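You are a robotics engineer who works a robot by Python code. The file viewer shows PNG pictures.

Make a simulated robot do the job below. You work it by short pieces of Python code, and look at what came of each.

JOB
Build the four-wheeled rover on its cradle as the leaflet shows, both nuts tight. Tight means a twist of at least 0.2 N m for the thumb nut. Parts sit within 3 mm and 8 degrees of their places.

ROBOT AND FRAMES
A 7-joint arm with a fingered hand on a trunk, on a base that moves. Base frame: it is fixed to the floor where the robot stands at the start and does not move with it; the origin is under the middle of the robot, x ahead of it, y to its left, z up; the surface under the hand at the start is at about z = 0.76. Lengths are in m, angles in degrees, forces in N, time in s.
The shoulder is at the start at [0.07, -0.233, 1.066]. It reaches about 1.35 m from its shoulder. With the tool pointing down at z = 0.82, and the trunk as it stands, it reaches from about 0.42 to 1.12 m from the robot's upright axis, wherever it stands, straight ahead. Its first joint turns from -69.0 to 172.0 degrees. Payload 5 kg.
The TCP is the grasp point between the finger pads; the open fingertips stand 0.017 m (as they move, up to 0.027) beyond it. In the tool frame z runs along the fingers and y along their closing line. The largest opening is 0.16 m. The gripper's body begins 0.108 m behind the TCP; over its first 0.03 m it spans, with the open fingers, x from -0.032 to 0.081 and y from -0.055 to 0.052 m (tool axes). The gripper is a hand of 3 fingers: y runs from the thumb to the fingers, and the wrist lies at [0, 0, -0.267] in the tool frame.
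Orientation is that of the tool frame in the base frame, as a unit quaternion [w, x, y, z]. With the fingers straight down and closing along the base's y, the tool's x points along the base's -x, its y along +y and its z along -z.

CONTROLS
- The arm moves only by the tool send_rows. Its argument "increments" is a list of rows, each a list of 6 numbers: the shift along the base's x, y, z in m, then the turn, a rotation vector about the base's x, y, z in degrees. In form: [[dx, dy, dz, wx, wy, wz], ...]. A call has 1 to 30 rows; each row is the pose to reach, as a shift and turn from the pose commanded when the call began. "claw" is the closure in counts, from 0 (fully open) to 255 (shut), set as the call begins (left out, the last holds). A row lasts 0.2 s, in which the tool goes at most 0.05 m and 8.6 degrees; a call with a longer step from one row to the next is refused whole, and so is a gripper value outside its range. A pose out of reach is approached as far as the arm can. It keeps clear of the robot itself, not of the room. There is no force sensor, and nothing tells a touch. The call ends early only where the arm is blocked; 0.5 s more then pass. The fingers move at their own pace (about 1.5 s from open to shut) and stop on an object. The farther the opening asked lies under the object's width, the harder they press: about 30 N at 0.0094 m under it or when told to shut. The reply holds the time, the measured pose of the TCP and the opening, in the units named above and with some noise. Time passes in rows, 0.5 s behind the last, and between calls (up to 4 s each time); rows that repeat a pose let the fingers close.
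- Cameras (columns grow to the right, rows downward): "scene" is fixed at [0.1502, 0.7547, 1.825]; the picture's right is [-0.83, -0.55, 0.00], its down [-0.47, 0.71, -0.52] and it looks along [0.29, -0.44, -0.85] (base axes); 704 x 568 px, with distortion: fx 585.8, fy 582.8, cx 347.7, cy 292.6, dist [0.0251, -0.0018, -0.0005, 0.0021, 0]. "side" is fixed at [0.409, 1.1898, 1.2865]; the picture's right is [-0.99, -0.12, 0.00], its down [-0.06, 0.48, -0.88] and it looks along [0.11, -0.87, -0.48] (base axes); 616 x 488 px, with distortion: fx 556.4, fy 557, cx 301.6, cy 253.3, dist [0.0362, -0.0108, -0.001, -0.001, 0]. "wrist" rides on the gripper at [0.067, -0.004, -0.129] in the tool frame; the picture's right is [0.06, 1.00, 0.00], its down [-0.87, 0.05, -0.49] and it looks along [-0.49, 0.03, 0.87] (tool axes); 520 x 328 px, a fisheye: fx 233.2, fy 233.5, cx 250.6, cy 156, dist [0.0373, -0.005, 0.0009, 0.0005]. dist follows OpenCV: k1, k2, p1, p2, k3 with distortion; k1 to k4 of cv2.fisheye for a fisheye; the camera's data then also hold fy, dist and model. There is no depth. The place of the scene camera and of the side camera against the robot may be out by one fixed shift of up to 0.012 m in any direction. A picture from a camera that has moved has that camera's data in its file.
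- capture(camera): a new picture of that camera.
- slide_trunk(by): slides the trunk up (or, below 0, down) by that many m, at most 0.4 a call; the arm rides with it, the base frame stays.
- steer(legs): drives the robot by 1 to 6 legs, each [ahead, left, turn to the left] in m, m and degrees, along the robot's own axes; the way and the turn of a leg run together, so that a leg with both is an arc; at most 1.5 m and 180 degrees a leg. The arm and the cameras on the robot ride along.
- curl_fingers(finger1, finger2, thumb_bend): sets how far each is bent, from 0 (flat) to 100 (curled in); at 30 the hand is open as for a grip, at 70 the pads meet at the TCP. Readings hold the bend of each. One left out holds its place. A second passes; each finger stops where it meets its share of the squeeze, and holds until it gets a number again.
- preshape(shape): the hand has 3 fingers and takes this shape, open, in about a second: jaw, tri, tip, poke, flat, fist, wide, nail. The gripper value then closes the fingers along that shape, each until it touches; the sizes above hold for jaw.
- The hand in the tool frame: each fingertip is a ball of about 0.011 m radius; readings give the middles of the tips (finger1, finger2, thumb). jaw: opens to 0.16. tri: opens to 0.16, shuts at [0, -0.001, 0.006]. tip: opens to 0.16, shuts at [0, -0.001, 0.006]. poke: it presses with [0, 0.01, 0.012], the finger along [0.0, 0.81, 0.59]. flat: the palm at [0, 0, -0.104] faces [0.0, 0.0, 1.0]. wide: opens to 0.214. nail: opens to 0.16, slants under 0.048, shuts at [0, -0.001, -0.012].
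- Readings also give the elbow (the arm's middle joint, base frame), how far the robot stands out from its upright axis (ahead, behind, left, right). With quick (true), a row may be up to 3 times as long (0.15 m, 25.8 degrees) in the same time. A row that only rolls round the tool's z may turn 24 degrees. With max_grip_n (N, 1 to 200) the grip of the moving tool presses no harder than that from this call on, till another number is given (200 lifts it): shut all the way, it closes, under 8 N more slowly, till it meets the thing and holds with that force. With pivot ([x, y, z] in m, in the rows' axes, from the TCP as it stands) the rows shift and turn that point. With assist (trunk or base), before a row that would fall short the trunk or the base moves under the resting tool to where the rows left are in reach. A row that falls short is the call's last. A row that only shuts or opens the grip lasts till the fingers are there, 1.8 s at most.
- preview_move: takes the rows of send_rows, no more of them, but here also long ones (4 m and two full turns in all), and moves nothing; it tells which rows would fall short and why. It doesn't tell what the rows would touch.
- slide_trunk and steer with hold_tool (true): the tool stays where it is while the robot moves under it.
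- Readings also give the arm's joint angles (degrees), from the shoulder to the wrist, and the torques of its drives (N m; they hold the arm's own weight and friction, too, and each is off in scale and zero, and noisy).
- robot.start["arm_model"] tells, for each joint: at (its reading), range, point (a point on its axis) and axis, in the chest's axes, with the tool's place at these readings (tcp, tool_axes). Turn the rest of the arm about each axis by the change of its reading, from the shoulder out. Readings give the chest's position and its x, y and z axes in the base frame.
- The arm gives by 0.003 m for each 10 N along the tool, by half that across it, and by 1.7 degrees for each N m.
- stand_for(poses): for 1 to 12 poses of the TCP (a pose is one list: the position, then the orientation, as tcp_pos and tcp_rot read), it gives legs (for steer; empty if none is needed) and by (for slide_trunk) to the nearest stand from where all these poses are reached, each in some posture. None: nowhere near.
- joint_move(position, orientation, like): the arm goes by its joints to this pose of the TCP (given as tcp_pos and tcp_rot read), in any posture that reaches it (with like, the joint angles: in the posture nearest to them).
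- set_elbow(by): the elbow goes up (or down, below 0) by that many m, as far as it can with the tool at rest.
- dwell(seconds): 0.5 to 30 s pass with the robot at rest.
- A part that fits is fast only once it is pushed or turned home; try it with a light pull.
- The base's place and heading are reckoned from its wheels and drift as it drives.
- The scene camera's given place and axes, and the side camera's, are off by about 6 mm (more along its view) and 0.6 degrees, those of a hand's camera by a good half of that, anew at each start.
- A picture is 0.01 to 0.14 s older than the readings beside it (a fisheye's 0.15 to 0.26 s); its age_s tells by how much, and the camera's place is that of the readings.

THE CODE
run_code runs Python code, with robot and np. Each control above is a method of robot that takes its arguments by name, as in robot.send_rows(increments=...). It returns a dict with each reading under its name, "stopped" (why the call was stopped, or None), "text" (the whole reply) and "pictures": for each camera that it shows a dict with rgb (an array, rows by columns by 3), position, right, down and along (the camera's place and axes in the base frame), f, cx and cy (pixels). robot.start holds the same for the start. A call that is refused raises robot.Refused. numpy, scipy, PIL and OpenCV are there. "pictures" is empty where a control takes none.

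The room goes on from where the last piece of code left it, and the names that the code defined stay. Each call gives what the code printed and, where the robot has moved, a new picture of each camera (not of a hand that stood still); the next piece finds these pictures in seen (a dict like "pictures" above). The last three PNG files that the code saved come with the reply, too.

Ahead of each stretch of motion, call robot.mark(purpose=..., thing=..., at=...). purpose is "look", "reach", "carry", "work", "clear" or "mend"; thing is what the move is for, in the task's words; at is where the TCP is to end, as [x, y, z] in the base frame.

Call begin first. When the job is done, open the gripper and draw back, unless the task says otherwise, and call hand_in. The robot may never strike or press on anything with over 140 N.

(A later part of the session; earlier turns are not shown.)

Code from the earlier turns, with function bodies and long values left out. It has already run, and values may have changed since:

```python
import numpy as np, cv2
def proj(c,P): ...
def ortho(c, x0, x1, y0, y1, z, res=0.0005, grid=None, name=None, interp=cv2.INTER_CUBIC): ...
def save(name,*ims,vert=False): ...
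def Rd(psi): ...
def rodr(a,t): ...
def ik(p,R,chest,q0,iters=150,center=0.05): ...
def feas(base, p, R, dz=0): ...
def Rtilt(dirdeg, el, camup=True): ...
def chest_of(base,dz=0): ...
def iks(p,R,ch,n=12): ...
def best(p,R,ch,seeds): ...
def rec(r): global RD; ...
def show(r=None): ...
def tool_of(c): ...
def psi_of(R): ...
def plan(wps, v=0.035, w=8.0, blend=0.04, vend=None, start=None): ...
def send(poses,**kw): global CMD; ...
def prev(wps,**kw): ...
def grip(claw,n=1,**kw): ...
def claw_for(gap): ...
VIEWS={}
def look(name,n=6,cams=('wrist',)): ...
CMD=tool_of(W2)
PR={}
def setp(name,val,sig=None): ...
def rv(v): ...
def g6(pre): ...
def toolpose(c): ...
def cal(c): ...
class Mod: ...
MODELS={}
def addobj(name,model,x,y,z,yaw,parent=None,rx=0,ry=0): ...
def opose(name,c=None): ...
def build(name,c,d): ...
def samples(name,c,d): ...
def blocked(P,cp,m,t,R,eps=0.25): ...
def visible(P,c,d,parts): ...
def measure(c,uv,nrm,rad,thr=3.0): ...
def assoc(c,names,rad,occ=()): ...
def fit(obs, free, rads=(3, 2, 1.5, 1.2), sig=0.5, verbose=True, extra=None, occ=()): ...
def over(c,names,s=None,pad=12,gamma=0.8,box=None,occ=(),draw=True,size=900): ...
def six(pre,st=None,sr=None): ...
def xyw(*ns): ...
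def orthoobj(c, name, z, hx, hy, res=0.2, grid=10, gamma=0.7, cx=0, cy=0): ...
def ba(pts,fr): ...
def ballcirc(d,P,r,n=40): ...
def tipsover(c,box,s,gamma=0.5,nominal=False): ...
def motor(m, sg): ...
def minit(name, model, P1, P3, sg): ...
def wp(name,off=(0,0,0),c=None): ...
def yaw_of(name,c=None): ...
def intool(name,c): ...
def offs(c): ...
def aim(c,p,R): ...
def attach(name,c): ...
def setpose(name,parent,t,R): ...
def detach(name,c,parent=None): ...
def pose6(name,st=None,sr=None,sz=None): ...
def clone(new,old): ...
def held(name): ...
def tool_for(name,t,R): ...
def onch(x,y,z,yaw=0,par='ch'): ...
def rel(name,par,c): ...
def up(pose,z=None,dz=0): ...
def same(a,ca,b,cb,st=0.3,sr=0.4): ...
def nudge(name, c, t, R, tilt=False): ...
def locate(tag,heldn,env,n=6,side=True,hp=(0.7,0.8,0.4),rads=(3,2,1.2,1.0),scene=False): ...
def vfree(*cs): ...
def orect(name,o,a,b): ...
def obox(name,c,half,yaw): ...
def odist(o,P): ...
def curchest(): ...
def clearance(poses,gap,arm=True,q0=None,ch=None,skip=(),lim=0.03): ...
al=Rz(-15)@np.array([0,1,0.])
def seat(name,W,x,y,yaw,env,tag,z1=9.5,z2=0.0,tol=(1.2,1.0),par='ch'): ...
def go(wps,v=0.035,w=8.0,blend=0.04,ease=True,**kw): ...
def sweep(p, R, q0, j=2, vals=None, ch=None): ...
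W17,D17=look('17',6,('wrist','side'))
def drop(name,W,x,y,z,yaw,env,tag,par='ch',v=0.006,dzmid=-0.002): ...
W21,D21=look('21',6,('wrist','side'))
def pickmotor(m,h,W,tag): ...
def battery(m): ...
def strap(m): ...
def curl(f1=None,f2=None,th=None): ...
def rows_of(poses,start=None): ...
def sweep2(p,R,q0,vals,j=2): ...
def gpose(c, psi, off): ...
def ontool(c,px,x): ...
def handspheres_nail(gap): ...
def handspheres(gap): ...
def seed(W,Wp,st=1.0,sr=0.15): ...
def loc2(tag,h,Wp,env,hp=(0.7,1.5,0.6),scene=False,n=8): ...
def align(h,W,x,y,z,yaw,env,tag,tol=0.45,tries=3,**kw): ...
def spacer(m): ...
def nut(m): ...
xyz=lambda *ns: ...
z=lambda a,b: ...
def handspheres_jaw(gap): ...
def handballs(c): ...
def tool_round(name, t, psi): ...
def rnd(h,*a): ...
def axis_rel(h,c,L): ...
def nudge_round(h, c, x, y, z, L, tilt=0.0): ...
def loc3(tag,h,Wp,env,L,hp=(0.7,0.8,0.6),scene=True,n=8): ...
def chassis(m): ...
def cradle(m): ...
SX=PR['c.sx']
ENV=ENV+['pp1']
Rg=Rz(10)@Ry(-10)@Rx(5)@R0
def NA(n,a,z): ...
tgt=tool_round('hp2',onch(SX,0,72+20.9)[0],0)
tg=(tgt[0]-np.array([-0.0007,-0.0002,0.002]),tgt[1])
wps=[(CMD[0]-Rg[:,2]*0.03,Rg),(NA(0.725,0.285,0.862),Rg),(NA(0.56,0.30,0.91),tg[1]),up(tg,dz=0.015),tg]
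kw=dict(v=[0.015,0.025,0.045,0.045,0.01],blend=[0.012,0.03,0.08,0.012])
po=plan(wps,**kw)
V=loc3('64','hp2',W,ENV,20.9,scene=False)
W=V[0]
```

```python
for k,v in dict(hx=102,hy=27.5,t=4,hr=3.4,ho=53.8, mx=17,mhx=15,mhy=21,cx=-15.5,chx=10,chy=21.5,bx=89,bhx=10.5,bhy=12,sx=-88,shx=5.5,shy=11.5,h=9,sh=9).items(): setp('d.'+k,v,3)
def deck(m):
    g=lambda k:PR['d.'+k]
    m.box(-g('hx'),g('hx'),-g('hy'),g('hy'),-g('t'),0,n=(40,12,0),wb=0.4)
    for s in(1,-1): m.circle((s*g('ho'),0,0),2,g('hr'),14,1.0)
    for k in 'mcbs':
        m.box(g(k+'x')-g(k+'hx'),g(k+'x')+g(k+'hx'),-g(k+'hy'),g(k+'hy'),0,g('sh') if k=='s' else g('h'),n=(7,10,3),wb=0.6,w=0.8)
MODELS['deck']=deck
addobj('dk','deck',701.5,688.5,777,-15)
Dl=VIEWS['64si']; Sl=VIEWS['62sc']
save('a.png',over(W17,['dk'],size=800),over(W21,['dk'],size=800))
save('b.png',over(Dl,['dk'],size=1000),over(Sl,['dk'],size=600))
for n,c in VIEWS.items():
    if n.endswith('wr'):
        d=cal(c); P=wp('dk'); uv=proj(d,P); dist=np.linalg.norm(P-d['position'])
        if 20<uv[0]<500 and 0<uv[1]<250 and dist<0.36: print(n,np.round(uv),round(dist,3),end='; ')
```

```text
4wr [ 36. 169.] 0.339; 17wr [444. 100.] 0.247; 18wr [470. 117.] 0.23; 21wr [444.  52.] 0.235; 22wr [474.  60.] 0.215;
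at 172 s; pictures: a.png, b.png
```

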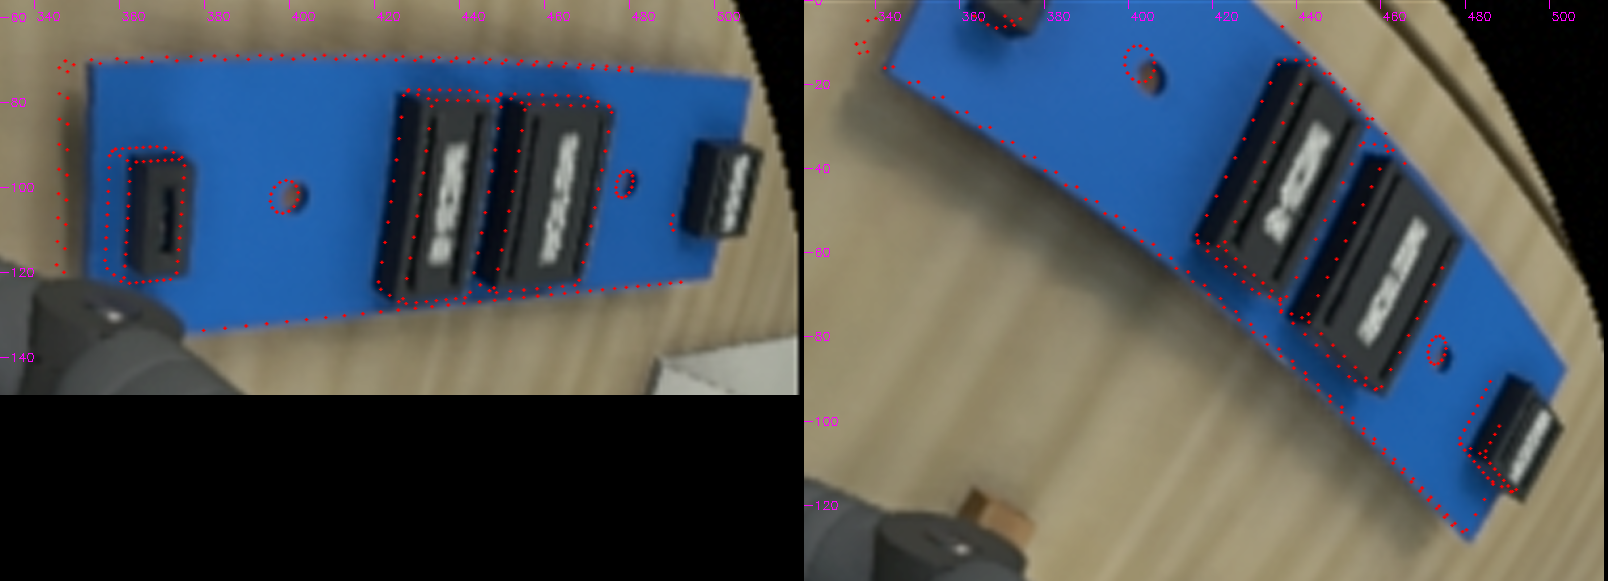

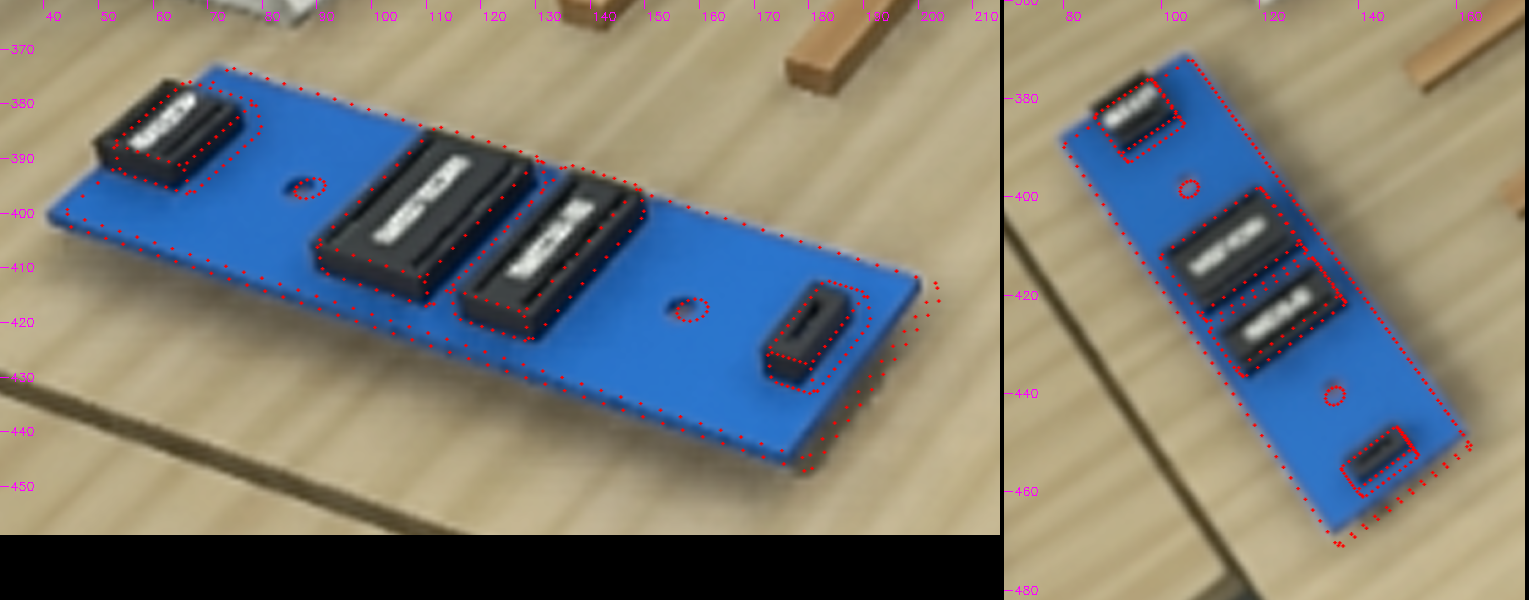

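```python
setp('d.ox',2,3); setp('d.t',3,1); setp('d.bx',92,3); setp('d.sx',-87,3); setp('d.ho',53.8,0.1); setp('d.hr',3.6,0.5)
def deck(m):
    g=lambda k:PR['d.'+k]
    m.box(g('ox')-g('hx'),g('ox')+g('hx'),-g('hy'),g('hy'),-g('t'),0,n=(40,12,0),wb=0.4)
    for s in(1,-1): m.circle((s*g('ho'),0,0),2,g('hr'),14,1.0)
    for k in 'mcbs':
        m.box(g(k+'x')-g(k+'hx'),g(k+'x')+g(k+'hx'),-g(k+'hy'),g(k+'hy'),0,g('sh') if k=='s' else g('h'),n=(7,10,3),wb=0.6,w=0.8)
MODELS['deck']=deck
PR['dk.x']=702.8; PR['dk.y']=688
DP=['d.'+k for k in 'ox hx hy t hr ho mx mhx mhy cx chx chy bx bhx bhy sx shx shy h sh'.split()]
W18,W22=VIEWS['18wr'],VIEWS['22wr']
obs=[(c,['dk']) for c in (W17,W18,W21,W22,Dl,Sl)]
fit(obs,pose6('dk',3,1)+DP+vfree(W17,W18,W21,W22),rads=(3,2,1.5,1.0,1.0))
save('a.png',over(W17,['dk'],size=800),over(W21,['dk'],size=800))
save('b.png',over(Dl,['dk'],size=1000),over(Sl,['dk'],size=600))
```

```text
17wr n316 med0.13 | 18wr n255 med0.18 | 21wr n262 med0.18 | 22wr n156 med0.19 | 64si n418 med0.13 | 62sc n466 med0.17
dk.x 704.96(0.15), dk.y 687.01(0.12), dk.z 775.54(0.16), dk.yaw -14.78(0.05), dk.rx -0.00(0.17), dk.ry -0.03(0.10), d.ox 1.84(0.21), d.hx 101.79(0.21), d.hy 28.08(0.06), d.t 0.36(0.21), d.hr 3.16(0.06), d.ho 53.84(0.08), d.mx 15.83(0.20), d.mhx 15.20(0.12), d.mhy 20.78(0.10), d.cx -18.14(0.20), d.chx 9.80(0.11), d.chy 21.00(0.11), d.bx 91.02(0.31), d.bhx 11.45(0.24), d.bhy 11.81(0.21), d.sx -87.90(0.17), d.shx 4.84(0.08), d.shy 10.82(0.08), d.h 8.72(0.15), d.sh 8.98(0.19)
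at 172 s; pictures: a.png, b.png
```

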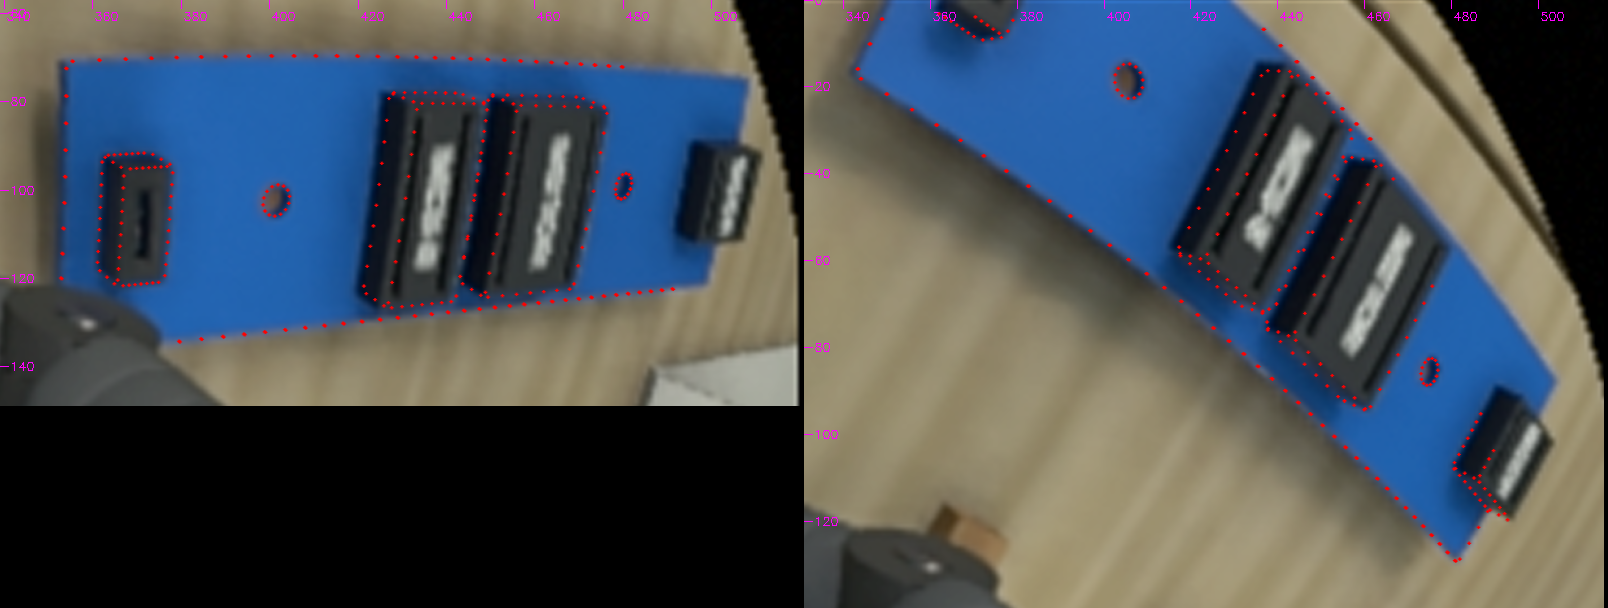

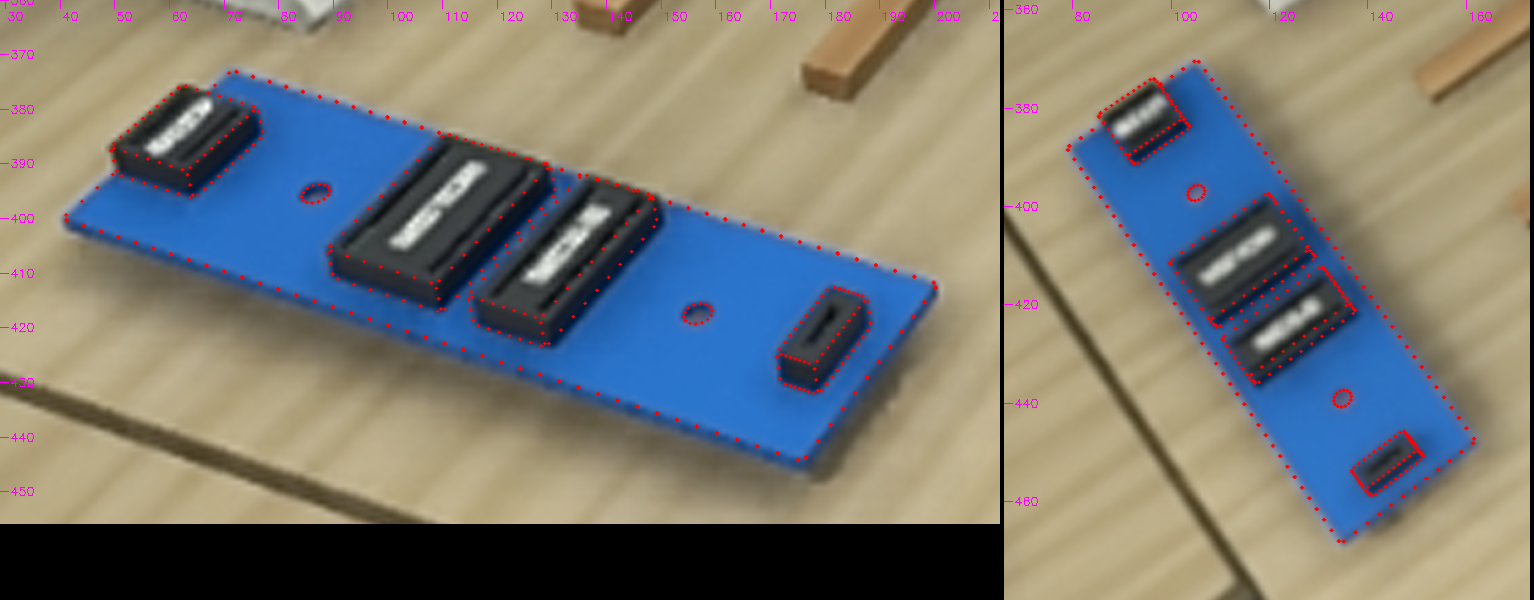

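```python
setp('d.t',3,0.01); PR['dk.z']=775.9
fit(obs,pose6('dk',3,1)+DP+vfree(W17,W18,W21,W22),rads=(1.0,1.0))
W64=W
robot.mark(purpose='clear',thing='second spacer',at=[float(x) for x in CMD[0]+[0,0,0.045]])
grip(claw_for(0.021),n=2)
yd=yaw_of('dk'); pg=wp('dk',(2,0,-0.8+5.8)); Rg=Rd(yd)
hov=(pg+[0,0,0.045],Rg)
wps=[up(CMD,0.91),(pg+[-0.03,-0.035,0.10],Rg),hov]
po=plan(wps,v=0.045,blend=[0.015,0.04]); clearance(po,0.072,lim=0.06)
send(po[:2])
robot.mark(purpose='reach',thing='deck',at=[float(x) for x in pg])
send(po[2:],claw=claw_for(0.072)); show()
W65,D65,S65=look('65',8,('wrist','side','scene')); seed(W65,W64,1.5)
fit([(W65,['dk']),(D65,['dk']),(S65,['dk'])]+obs,vfree(W65)+pose6('dk')+DP,rads=(3,2,1.2,1.0),verbose=2)
addobj('pp2','spacer',SX,0,49.5,0,'ch'); fit([(D65,['pp1','pp2']),(S65,['pp1','pp2'])],xyz('pp1','pp2'),occ=['ch','ps1','ps2'])
save('a.png',over(W65,['dk'],size=800),over(D65,['pp1','pp2'],size=800,pad=20,occ=['ch']))
```

```text
17wr n280 med0.15 | 18wr n218 med0.19 | 21wr n254 med0.21 | 22wr n146 med0.23 | 64si n373 med0.13 | 62sc n457 med0.15
dk.x 705.00(0.15), dk.y 687.00(0.12), dk.z 775.55(0.15), dk.yaw -14.76(0.05), dk.rx -0.05(0.17), dk.ry -0.06(0.10), d.ox 1.75(0.21), d.hx 101.75(0.21), d.hy 28.09(0.06), d.t 3.00(0.01), d.hr 3.16(0.06), d.ho 53.83(0.08), d.mx 15.91(0.20), d.mhx 15.21(0.12), d.mhy 20.81(0.10), d.cx -17.98(0.20), d.chx 9.84(0.11), d.chy 21.02(0.11), d.bx 90.94(0.31), d.bhx 11.46(0.23), d.bhy 11.82(0.21), d.sx -87.91(0.17), d.shx 4.85(0.08), d.shy 10.83(0.08), d.h 8.63(0.15), d.sh 8.99(0.19)
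{} rows 13 ik err 0.0000 margin (np.float64(14.4), 1, array([  89.,   28., -114.,  130.,  -69.,  -27.,  106.])) q end [  84.    2. -111.   77.  -68.   -1.   98.]
t 176.9 stop None p [0.7053 0.6846 0.8273] psi -14.59 z [-0.0005 -0.004  -1.    ] gap 0.0722 q [83.9, 2.7, -110.3, 77.4, -68.9, -1.9, 98.1] 
  tau [58.6, 0.37, 16.17, -0.46, -0.16, -0.11, -0.22] tips [[0.0142, 0.0469, 0.0076], [-0.0141, 0.0463, 0.0058], [-0.0006, -0.0484, 0.0053]] base [-0.0282, 0.4374, 7.7] chest [-0.0214, 0.4331, 1.4201]
65 tool [0.7066 0.6842 0.8278] psi -14.76 z [ 0.0013 -0.0034 -1.    ] meas-cmd mm [-0.36 -2.27  2.28] deg [-0.2  -0.08  0.01] gap 0.0722
65wr n300 med0.20 | 65si n276 med0.14 | 65sc n316 med0.14 | 17wr n278 med0.16 | 18wr n223 med0.22 | 21wr n257 med0.22 | 22wr n156 med0.26 | 64si n375 med0.14 | 62sc n466 med0.15
v65wr.x 0.17(0.14), v65wr.y 1.12(0.12), v65wr.z -0.07(0.24), v65wr.rx -0.02(0.11), v65wr.ry -0.02(0.10), v65wr.rz 0.11(0.05), dk.x 705.05(0.09), dk.y 686.98(0.05), dk.z 775.51(0.07), dk.yaw -14.77(0.03), dk.rx -0.10(0.13), dk.ry -0.01(0.07), d.ox 1.73(0.14), d.hx 101.78(0.15), d.hy 28.00(0.03), d.t 3.00(0.01), d.hr 3.18(0.05), d.ho 53.89(0.07), d.mx 15.86(0.14), d.mhx 15.26(0.09), d.mhy 20.84(0.08), d.cx -18.88(0.15), d.chx 9.08(0.09), d.chy 21.28(0.08), d.bx 90.81(0.22), d.bhx 11.46(0.16), d.bhy 11.93(0.14), d.sx -87.97(0.12), d.shx 4.83(0.07), d.shy 10.87(0.07), d.h 8.73(0.12), d.sh 8.99(0.16)
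65si n141 med0.17 | 65sc n142 med0.12
pp1.x -54.07(0.20), pp1.y 0.13(0.29), pp1.z 50.24(0.33), pp2.x 54.47(0.27), pp2.y 0.30(0.32), pp2.z 50.22(0.36)
at 177 s; pictures: scene, wrist, side, a.png
```

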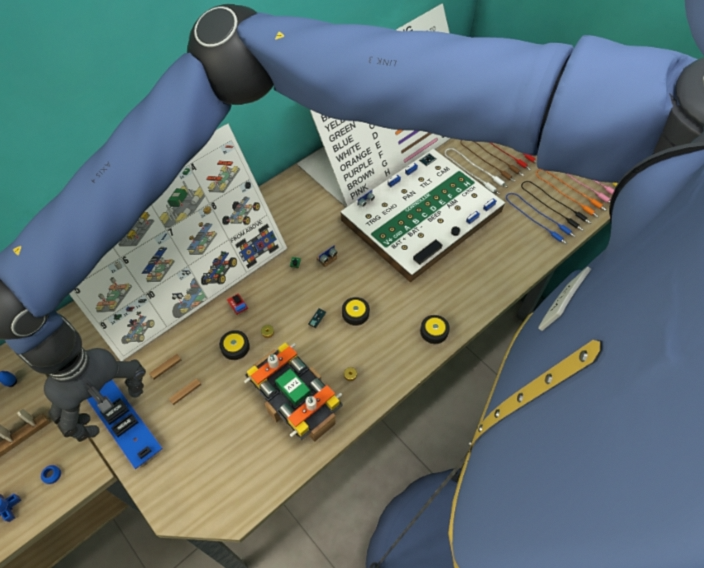

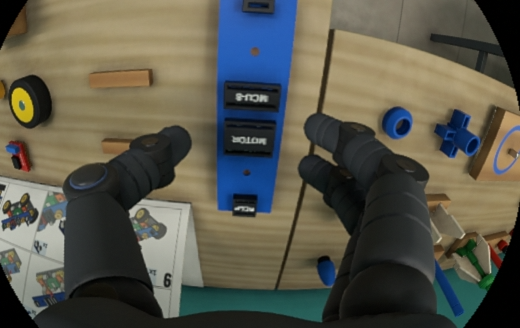

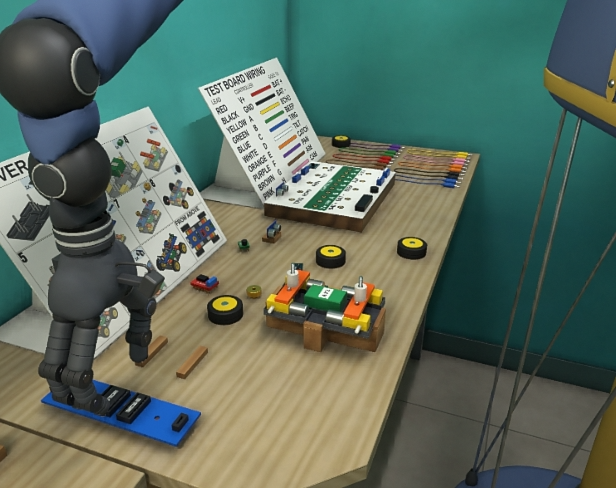

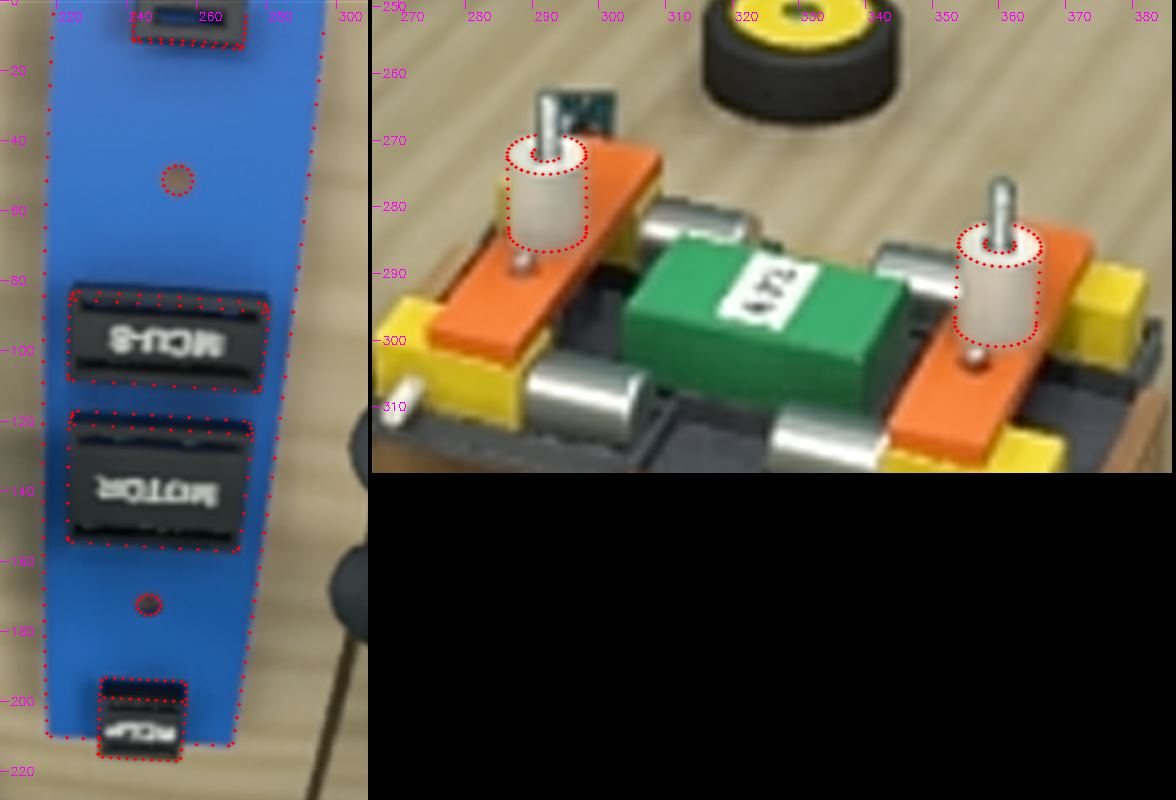

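```python
ENV=ENV+['pp2']
yd=yaw_of('dk'); pg=wp('dk',(2,0.4,-1.0+6.0)); Rg=Rd(yd)
go([aim(W65,pg,Rg)],v=0.018)
W66,D66=look('66',8,('wrist','side')); seed(W66,W65)
fit([(W66,['dk'])],vfree(W66),rads=(3,2,1.2,1.0),verbose=2)
print(intool('dk',W66))
save('a.png',over(W66,['dk'],size=800,pad=40),tipsover(D66,(40,340,200,460),5))
```

```text
66 tool [0.706  0.6887 0.7816] psi -14.67 z [-0.005   0.0046 -1.    ] meas-cmd mm [-1.31  0.64  3.31] deg [0.05 0.19 0.22] gap 0.0722
66wr n288 med0.20
v66wr.x 0.60(0.07), v66wr.y 0.12(0.04), v66wr.z -1.31(0.12), v66wr.rx -0.02(0.11), v66wr.ry -0.04(0.08), v66wr.rz 0.02(0.04)
(array([-0.9945, -2.1341, -4.7959]), array([-0.2702, -0.3314, -0.116 ]))
at 178 s; pictures: scene, wrist, side, a.png
```

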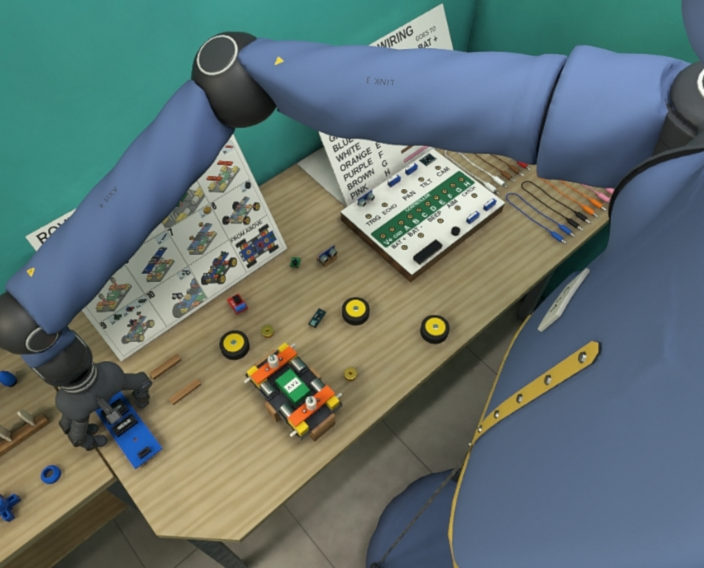

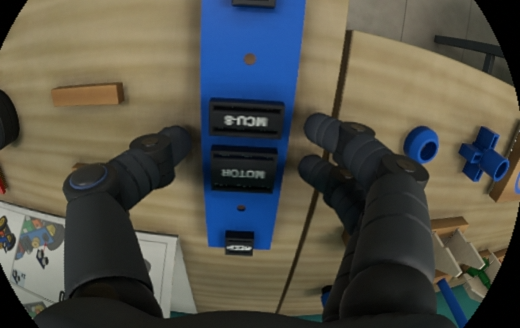

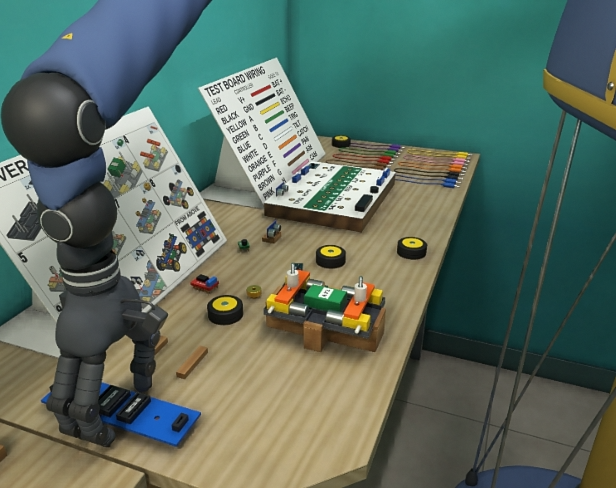

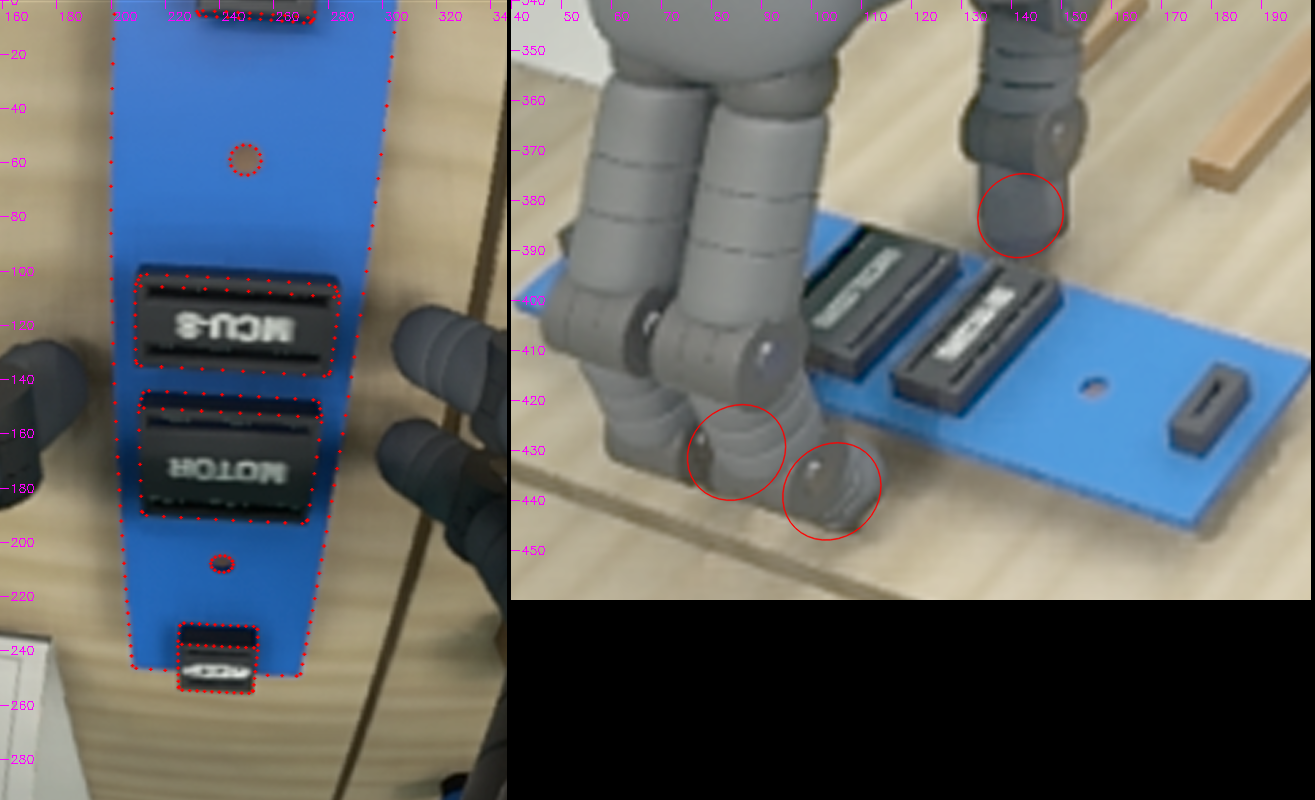

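```python
go([(CMD[0]-al*0.0012,CMD[1])],v=0.004,claw=255,max_grip_n=10); grip(255,n=2); show()
W67,D67=look('67',8,('wrist','side')); seed(W67,W66,0.5)
clone('hd','dk'); attach('hd',W67)
fit([(W67,['hd']),(D67,['hd'])],vfree(W67)+pose6('hd',1.5,1.5),rads=(3,2,1.2,1.0),verbose=2)
print(opose('hd',W67))
save('a.png',over(W67,['hd'],size=800,pad=40),over(D67,['hd'],size=800))
```

```text
t 180.5 stop None p [0.7064 0.6868 0.7811] psi -14.59 z [-0.0054  0.0047 -1.    ] gap 0.0512 q [81.2, 1.8, -112.1, 74.2, -66.0, -2.4, 96.2] 
  tau [58.55, -1.0, 15.78, -0.72, -0.18, -0.12, -0.24] tips [[0.0154, 0.0366, 0.0053], [-0.0147, 0.0358, 0.0058], [-0.0001, -0.0368, 0.005]] base [-0.0282, 0.4374, 7.7] chest [-0.0214, 0.4326, 1.4187]
67 tool [0.7076 0.6858 0.78  ] psi -14.73 z [-0.0045  0.0043 -1.    ] meas-cmd mm [ 0.65 -1.    1.65] deg [0.04 0.16 0.16] gap 0.0512
67wr n280 med0.18 | 67si n249 med0.11
v67wr.x -1.22(0.20), v67wr.y 1.52(0.33), v67wr.z -0.10(0.33), v67wr.rx -0.01(0.11), v67wr.ry -0.03(0.10), v67wr.rz 0.02(0.09), hd.x -0.56(0.07), hd.y -0.67(0.04), hd.z -3.99(0.12), hd.yaw 0.06(0.04), hd.rx -0.52(0.23), hd.ry -0.23(0.08)
(array([0.7057, 0.6869, 0.7759]), array([[ 0.9675,  0.253 ,  0.0024],
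       [-0.253 ,  0.9675,  0.0057],
       [-0.0009, -0.0062,  1.    ]]))
at 181 s; pictures: scene, wrist, side, a.png
```

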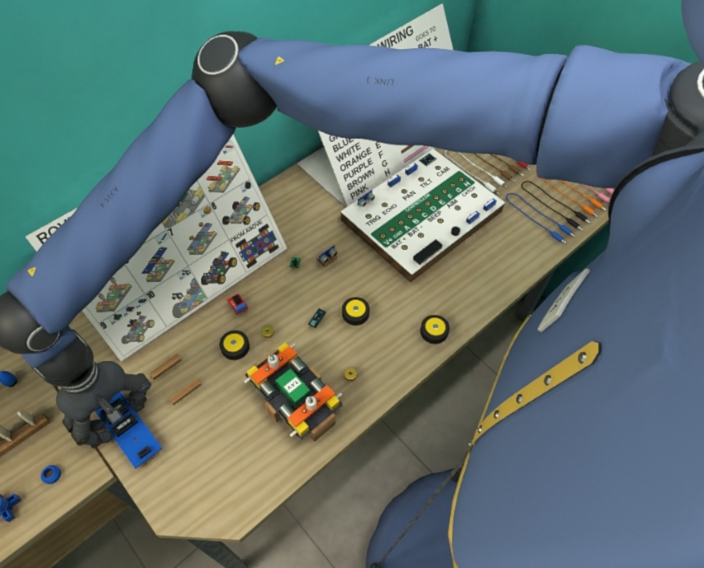

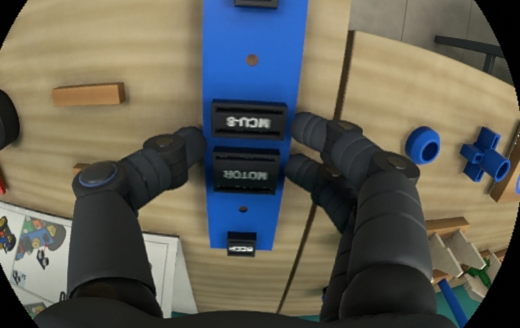

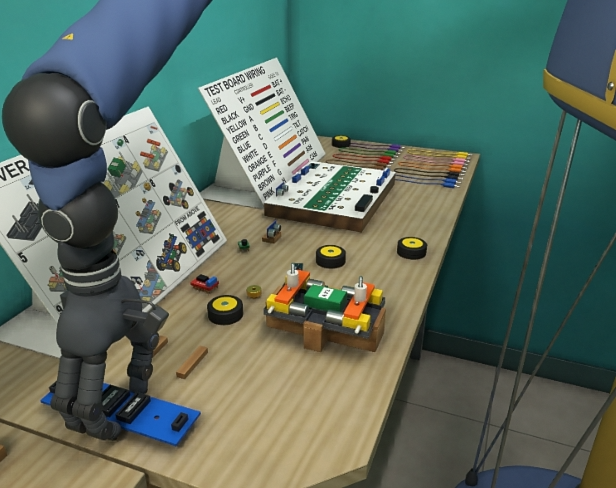

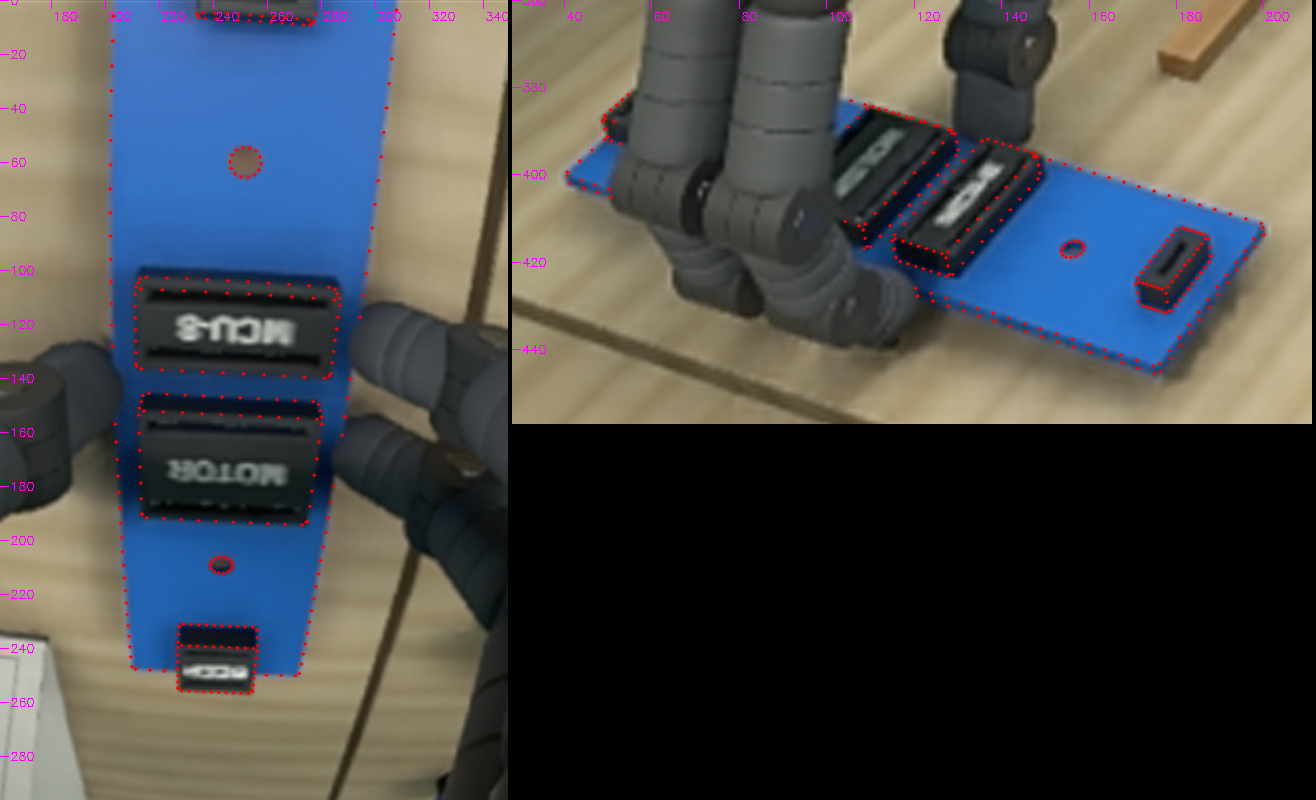

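```python
tg=tool_for('hd',*onch(0,0,82,0)); tg=(tg[0]-np.array([-0.0006,0.0003,0.002]),tg[1])
wps=[up(CMD,dz=0.02),up(CMD,dz=0.07),(tg[0]+[0.07,0.06,0.028],tg[1]),up(tg,dz=0.015),tg]
kw=dict(v=[0.008,0.025,0.04,0.03,0.01],blend=[0,0.04,0.05,0.012])
po=plan(wps,**kw); clearance(po,0.052,lim=0.06)
robot.mark(purpose='carry',thing='deck',at=[float(x) for x in tg[0]-[0,0,0.029]])
send(po); show()
V=loc2('68','hd',W64,ENV,scene=True); W=V[0]
save('a.png',over(W,['hd','ch'],occ=ENV,size=900),over(V[1],['hd'],occ=ENV,size=800,pad=25))
```

```text
{} rows 18 ik err 0.0000 margin (np.float64(13.6), 7, array([  88.,   12., -109.,  100.,  -70.,   -5.,  110.])) q end [  90.   22. -116.  127.  -68.  -16.  125.]
t 184.5 stop None p [0.4621 0.4731 0.8892] psi -14.82 z [-0.0052  0.0067 -1.    ] gap 0.0512 q [89.5, 21.9, -114.2, 127.8, -70.3, -15.2, 125.9] 
  tau [46.79, 1.31, 13.62, 3.37, -0.3, -0.13, -0.24] tips [[0.0154, 0.0366, 0.0053], [-0.0147, 0.0358, 0.0058], [-0.0001, -0.0368, 0.005]] base [-0.0282, 0.4374, 7.7] chest [-0.0221, 0.4293, 1.4165]
68 tool [0.4639 0.4731 0.8901] psi -14.67 z [-0.0018  0.0072 -1.    ] meas-cmd mm [0.76 0.3  2.48] deg [-0.15  0.01  0.13] gap 0.0512
68wr n510 med0.24 | 68si n265 med0.21 | 68sc n199 med0.19
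v68wr.x -0.66(0.10), v68wr.y 0.09(0.13), v68wr.z -0.78(0.15), v68wr.rx -0.16(0.09), v68wr.ry -0.02(0.07), v68wr.rz -0.05(0.06), hd.x -0.41(0.07), hd.y -0.61(0.04), hd.z -4.25(0.11), hd.yaw 0.13(0.04), hd.rx -0.72(0.25), hd.ry 0.04(0.08)
rel (array([ 0.8 ,  0.3 , 81.45]), array([-0.5 ,  0.18,  0.15])) offs [0.09 0.39 1.71]
at 185 s; pictures: scene, wrist, side, a.png
```

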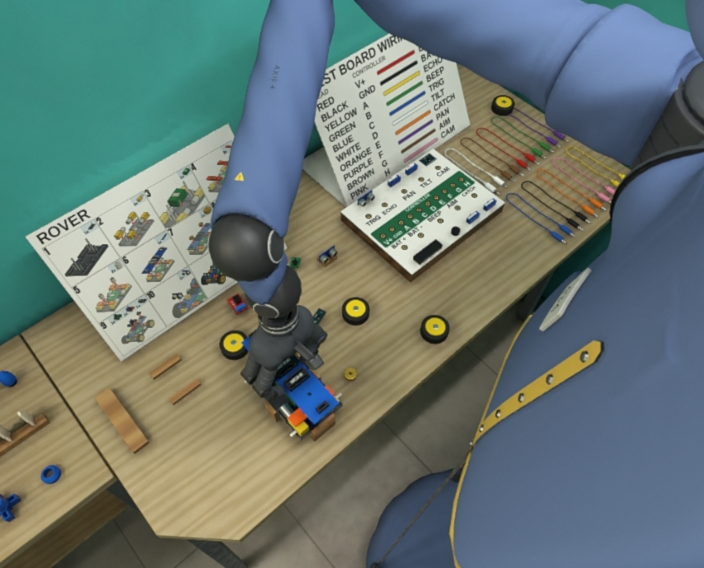

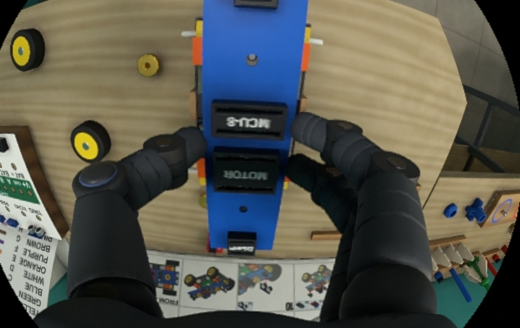

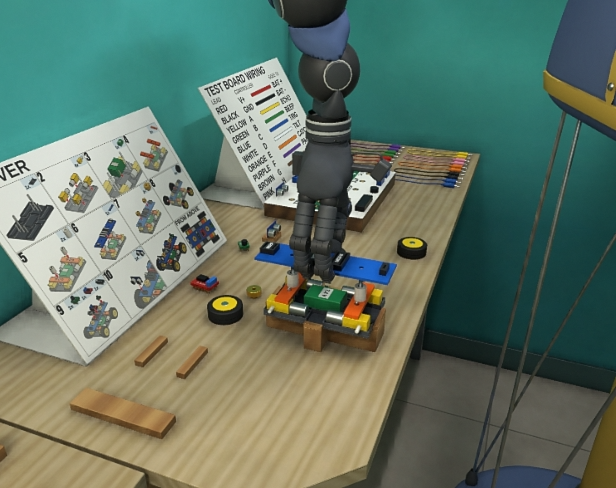

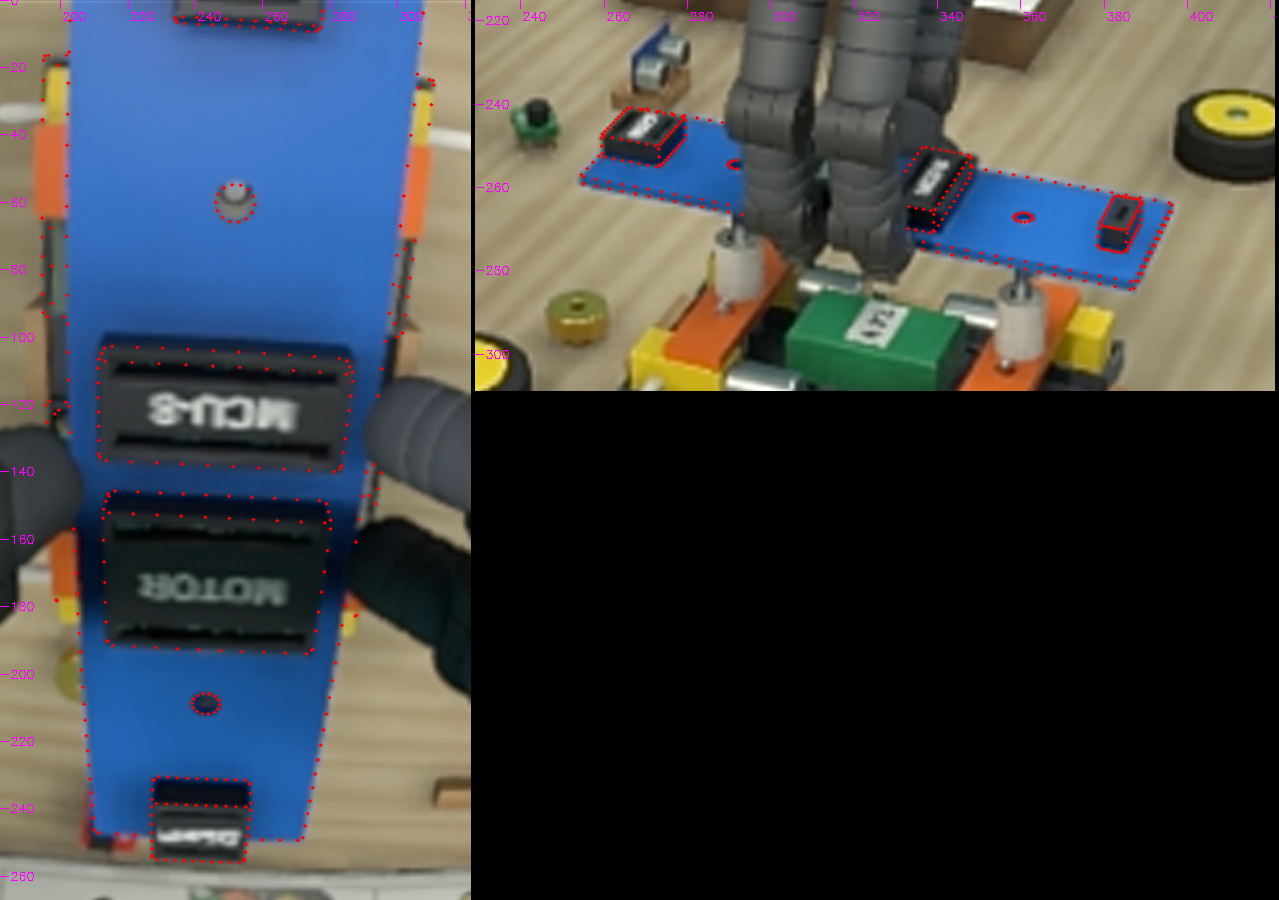

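```python
go([nudge('hd',W,*onch(0,0,69.3,0))],v=0.007)
V=loc2('69','hd',W,ENV,scene=True); W=V[0]
save('a.png',over(W,['hd','ch'],occ=ENV,box=(225,40,275,85),size=600),over(W,['hd','ch'],occ=ENV,box=(220,190,265,230),size=600))
```

```text
69 tool [0.4615 0.4732 0.8787] psi -14.65 z [-0.0021  0.0081 -1.    ] meas-cmd mm [-0.73  0.54  3.2 ] deg [-0.1   0.03  0.31] gap 0.0512
69wr n519 med0.22 | 69si n268 med0.18 | 69sc n192 med0.29
v69wr.x 0.46(0.09), v69wr.y 0.09(0.12), v69wr.z -0.32(0.13), v69wr.rx -0.09(0.09), v69wr.ry -0.04(0.07), v69wr.rz -0.15(0.05), hd.x -0.37(0.07), hd.y -0.63(0.04), hd.z -4.26(0.11), hd.yaw 0.12(0.04), hd.rx -0.74(0.24), hd.ry 0.00(0.08)
rel (array([-0.37,  0.13, 70.46]), array([-0.4 ,  0.17,  0.08])) offs [-0.27  0.63  2.87]
at 185 s; pictures: scene, wrist, side, a.png
```

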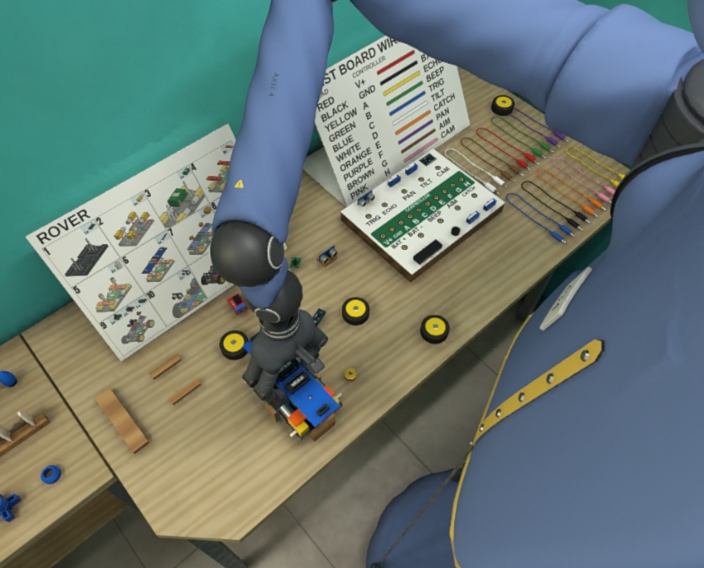

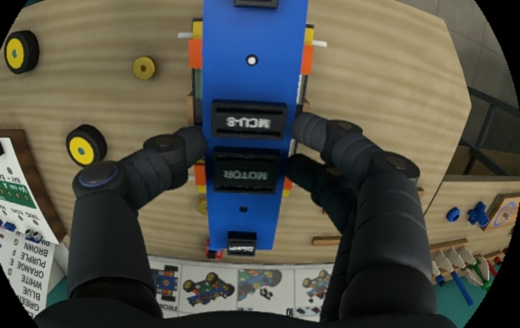

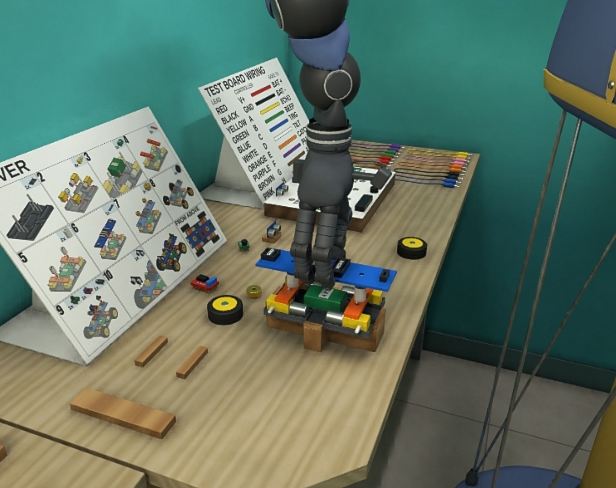

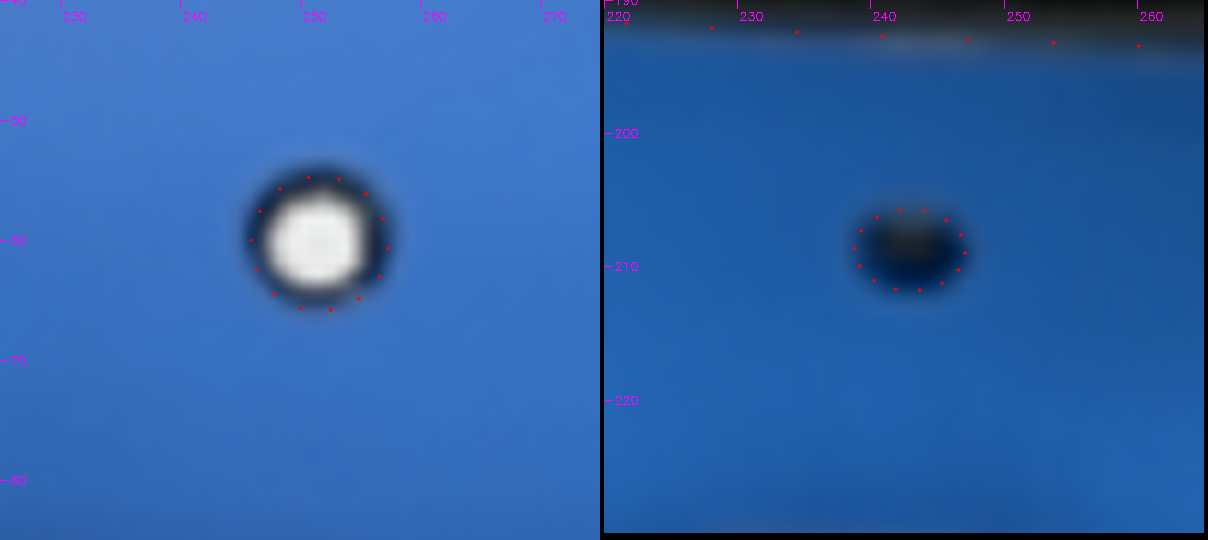

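```python
go([nudge('hd',W,*onch(0,0,62,0)),nudge('hd',W,*onch(0,0,52.6,0))],v=[0.004,0.005],blend=0)
V=loc2('70','hd',W,ENV,scene=True); W=V[0]
save('a.png',over(W,['hd','ch'],occ=ENV,size=900),over(V[1],['hd'],occ=ENV,size=800,pad=25))
```

```text
70 tool [0.461  0.4725 0.8619] psi -15.18 z [-0.0032  0.0087 -1.    ] meas-cmd mm [-1.61  0.02  4.27] deg [-0.06  0.1  -0.14] gap 0.0515
70wr n548 med0.25 | 70si n259 med0.18 | 70sc n190 med0.18
v70wr.x 1.44(0.07), v70wr.y 0.66(0.07), v70wr.z -0.66(0.12), v70wr.rx -0.06(0.08), v70wr.ry -0.06(0.07), v70wr.rz -0.09(0.04), hd.x -0.59(0.07), hd.y -0.65(0.04), hd.z -3.62(0.11), hd.yaw 0.17(0.04), hd.rx -0.40(0.24), hd.ry -0.21(0.08)
rel (array([-0.15,  0.06, 53.97]), array([-0.01,  0.02, -0.35])) offs [-0.17  0.69  3.61]
at 187 s; pictures: scene, wrist, side, a.png
```

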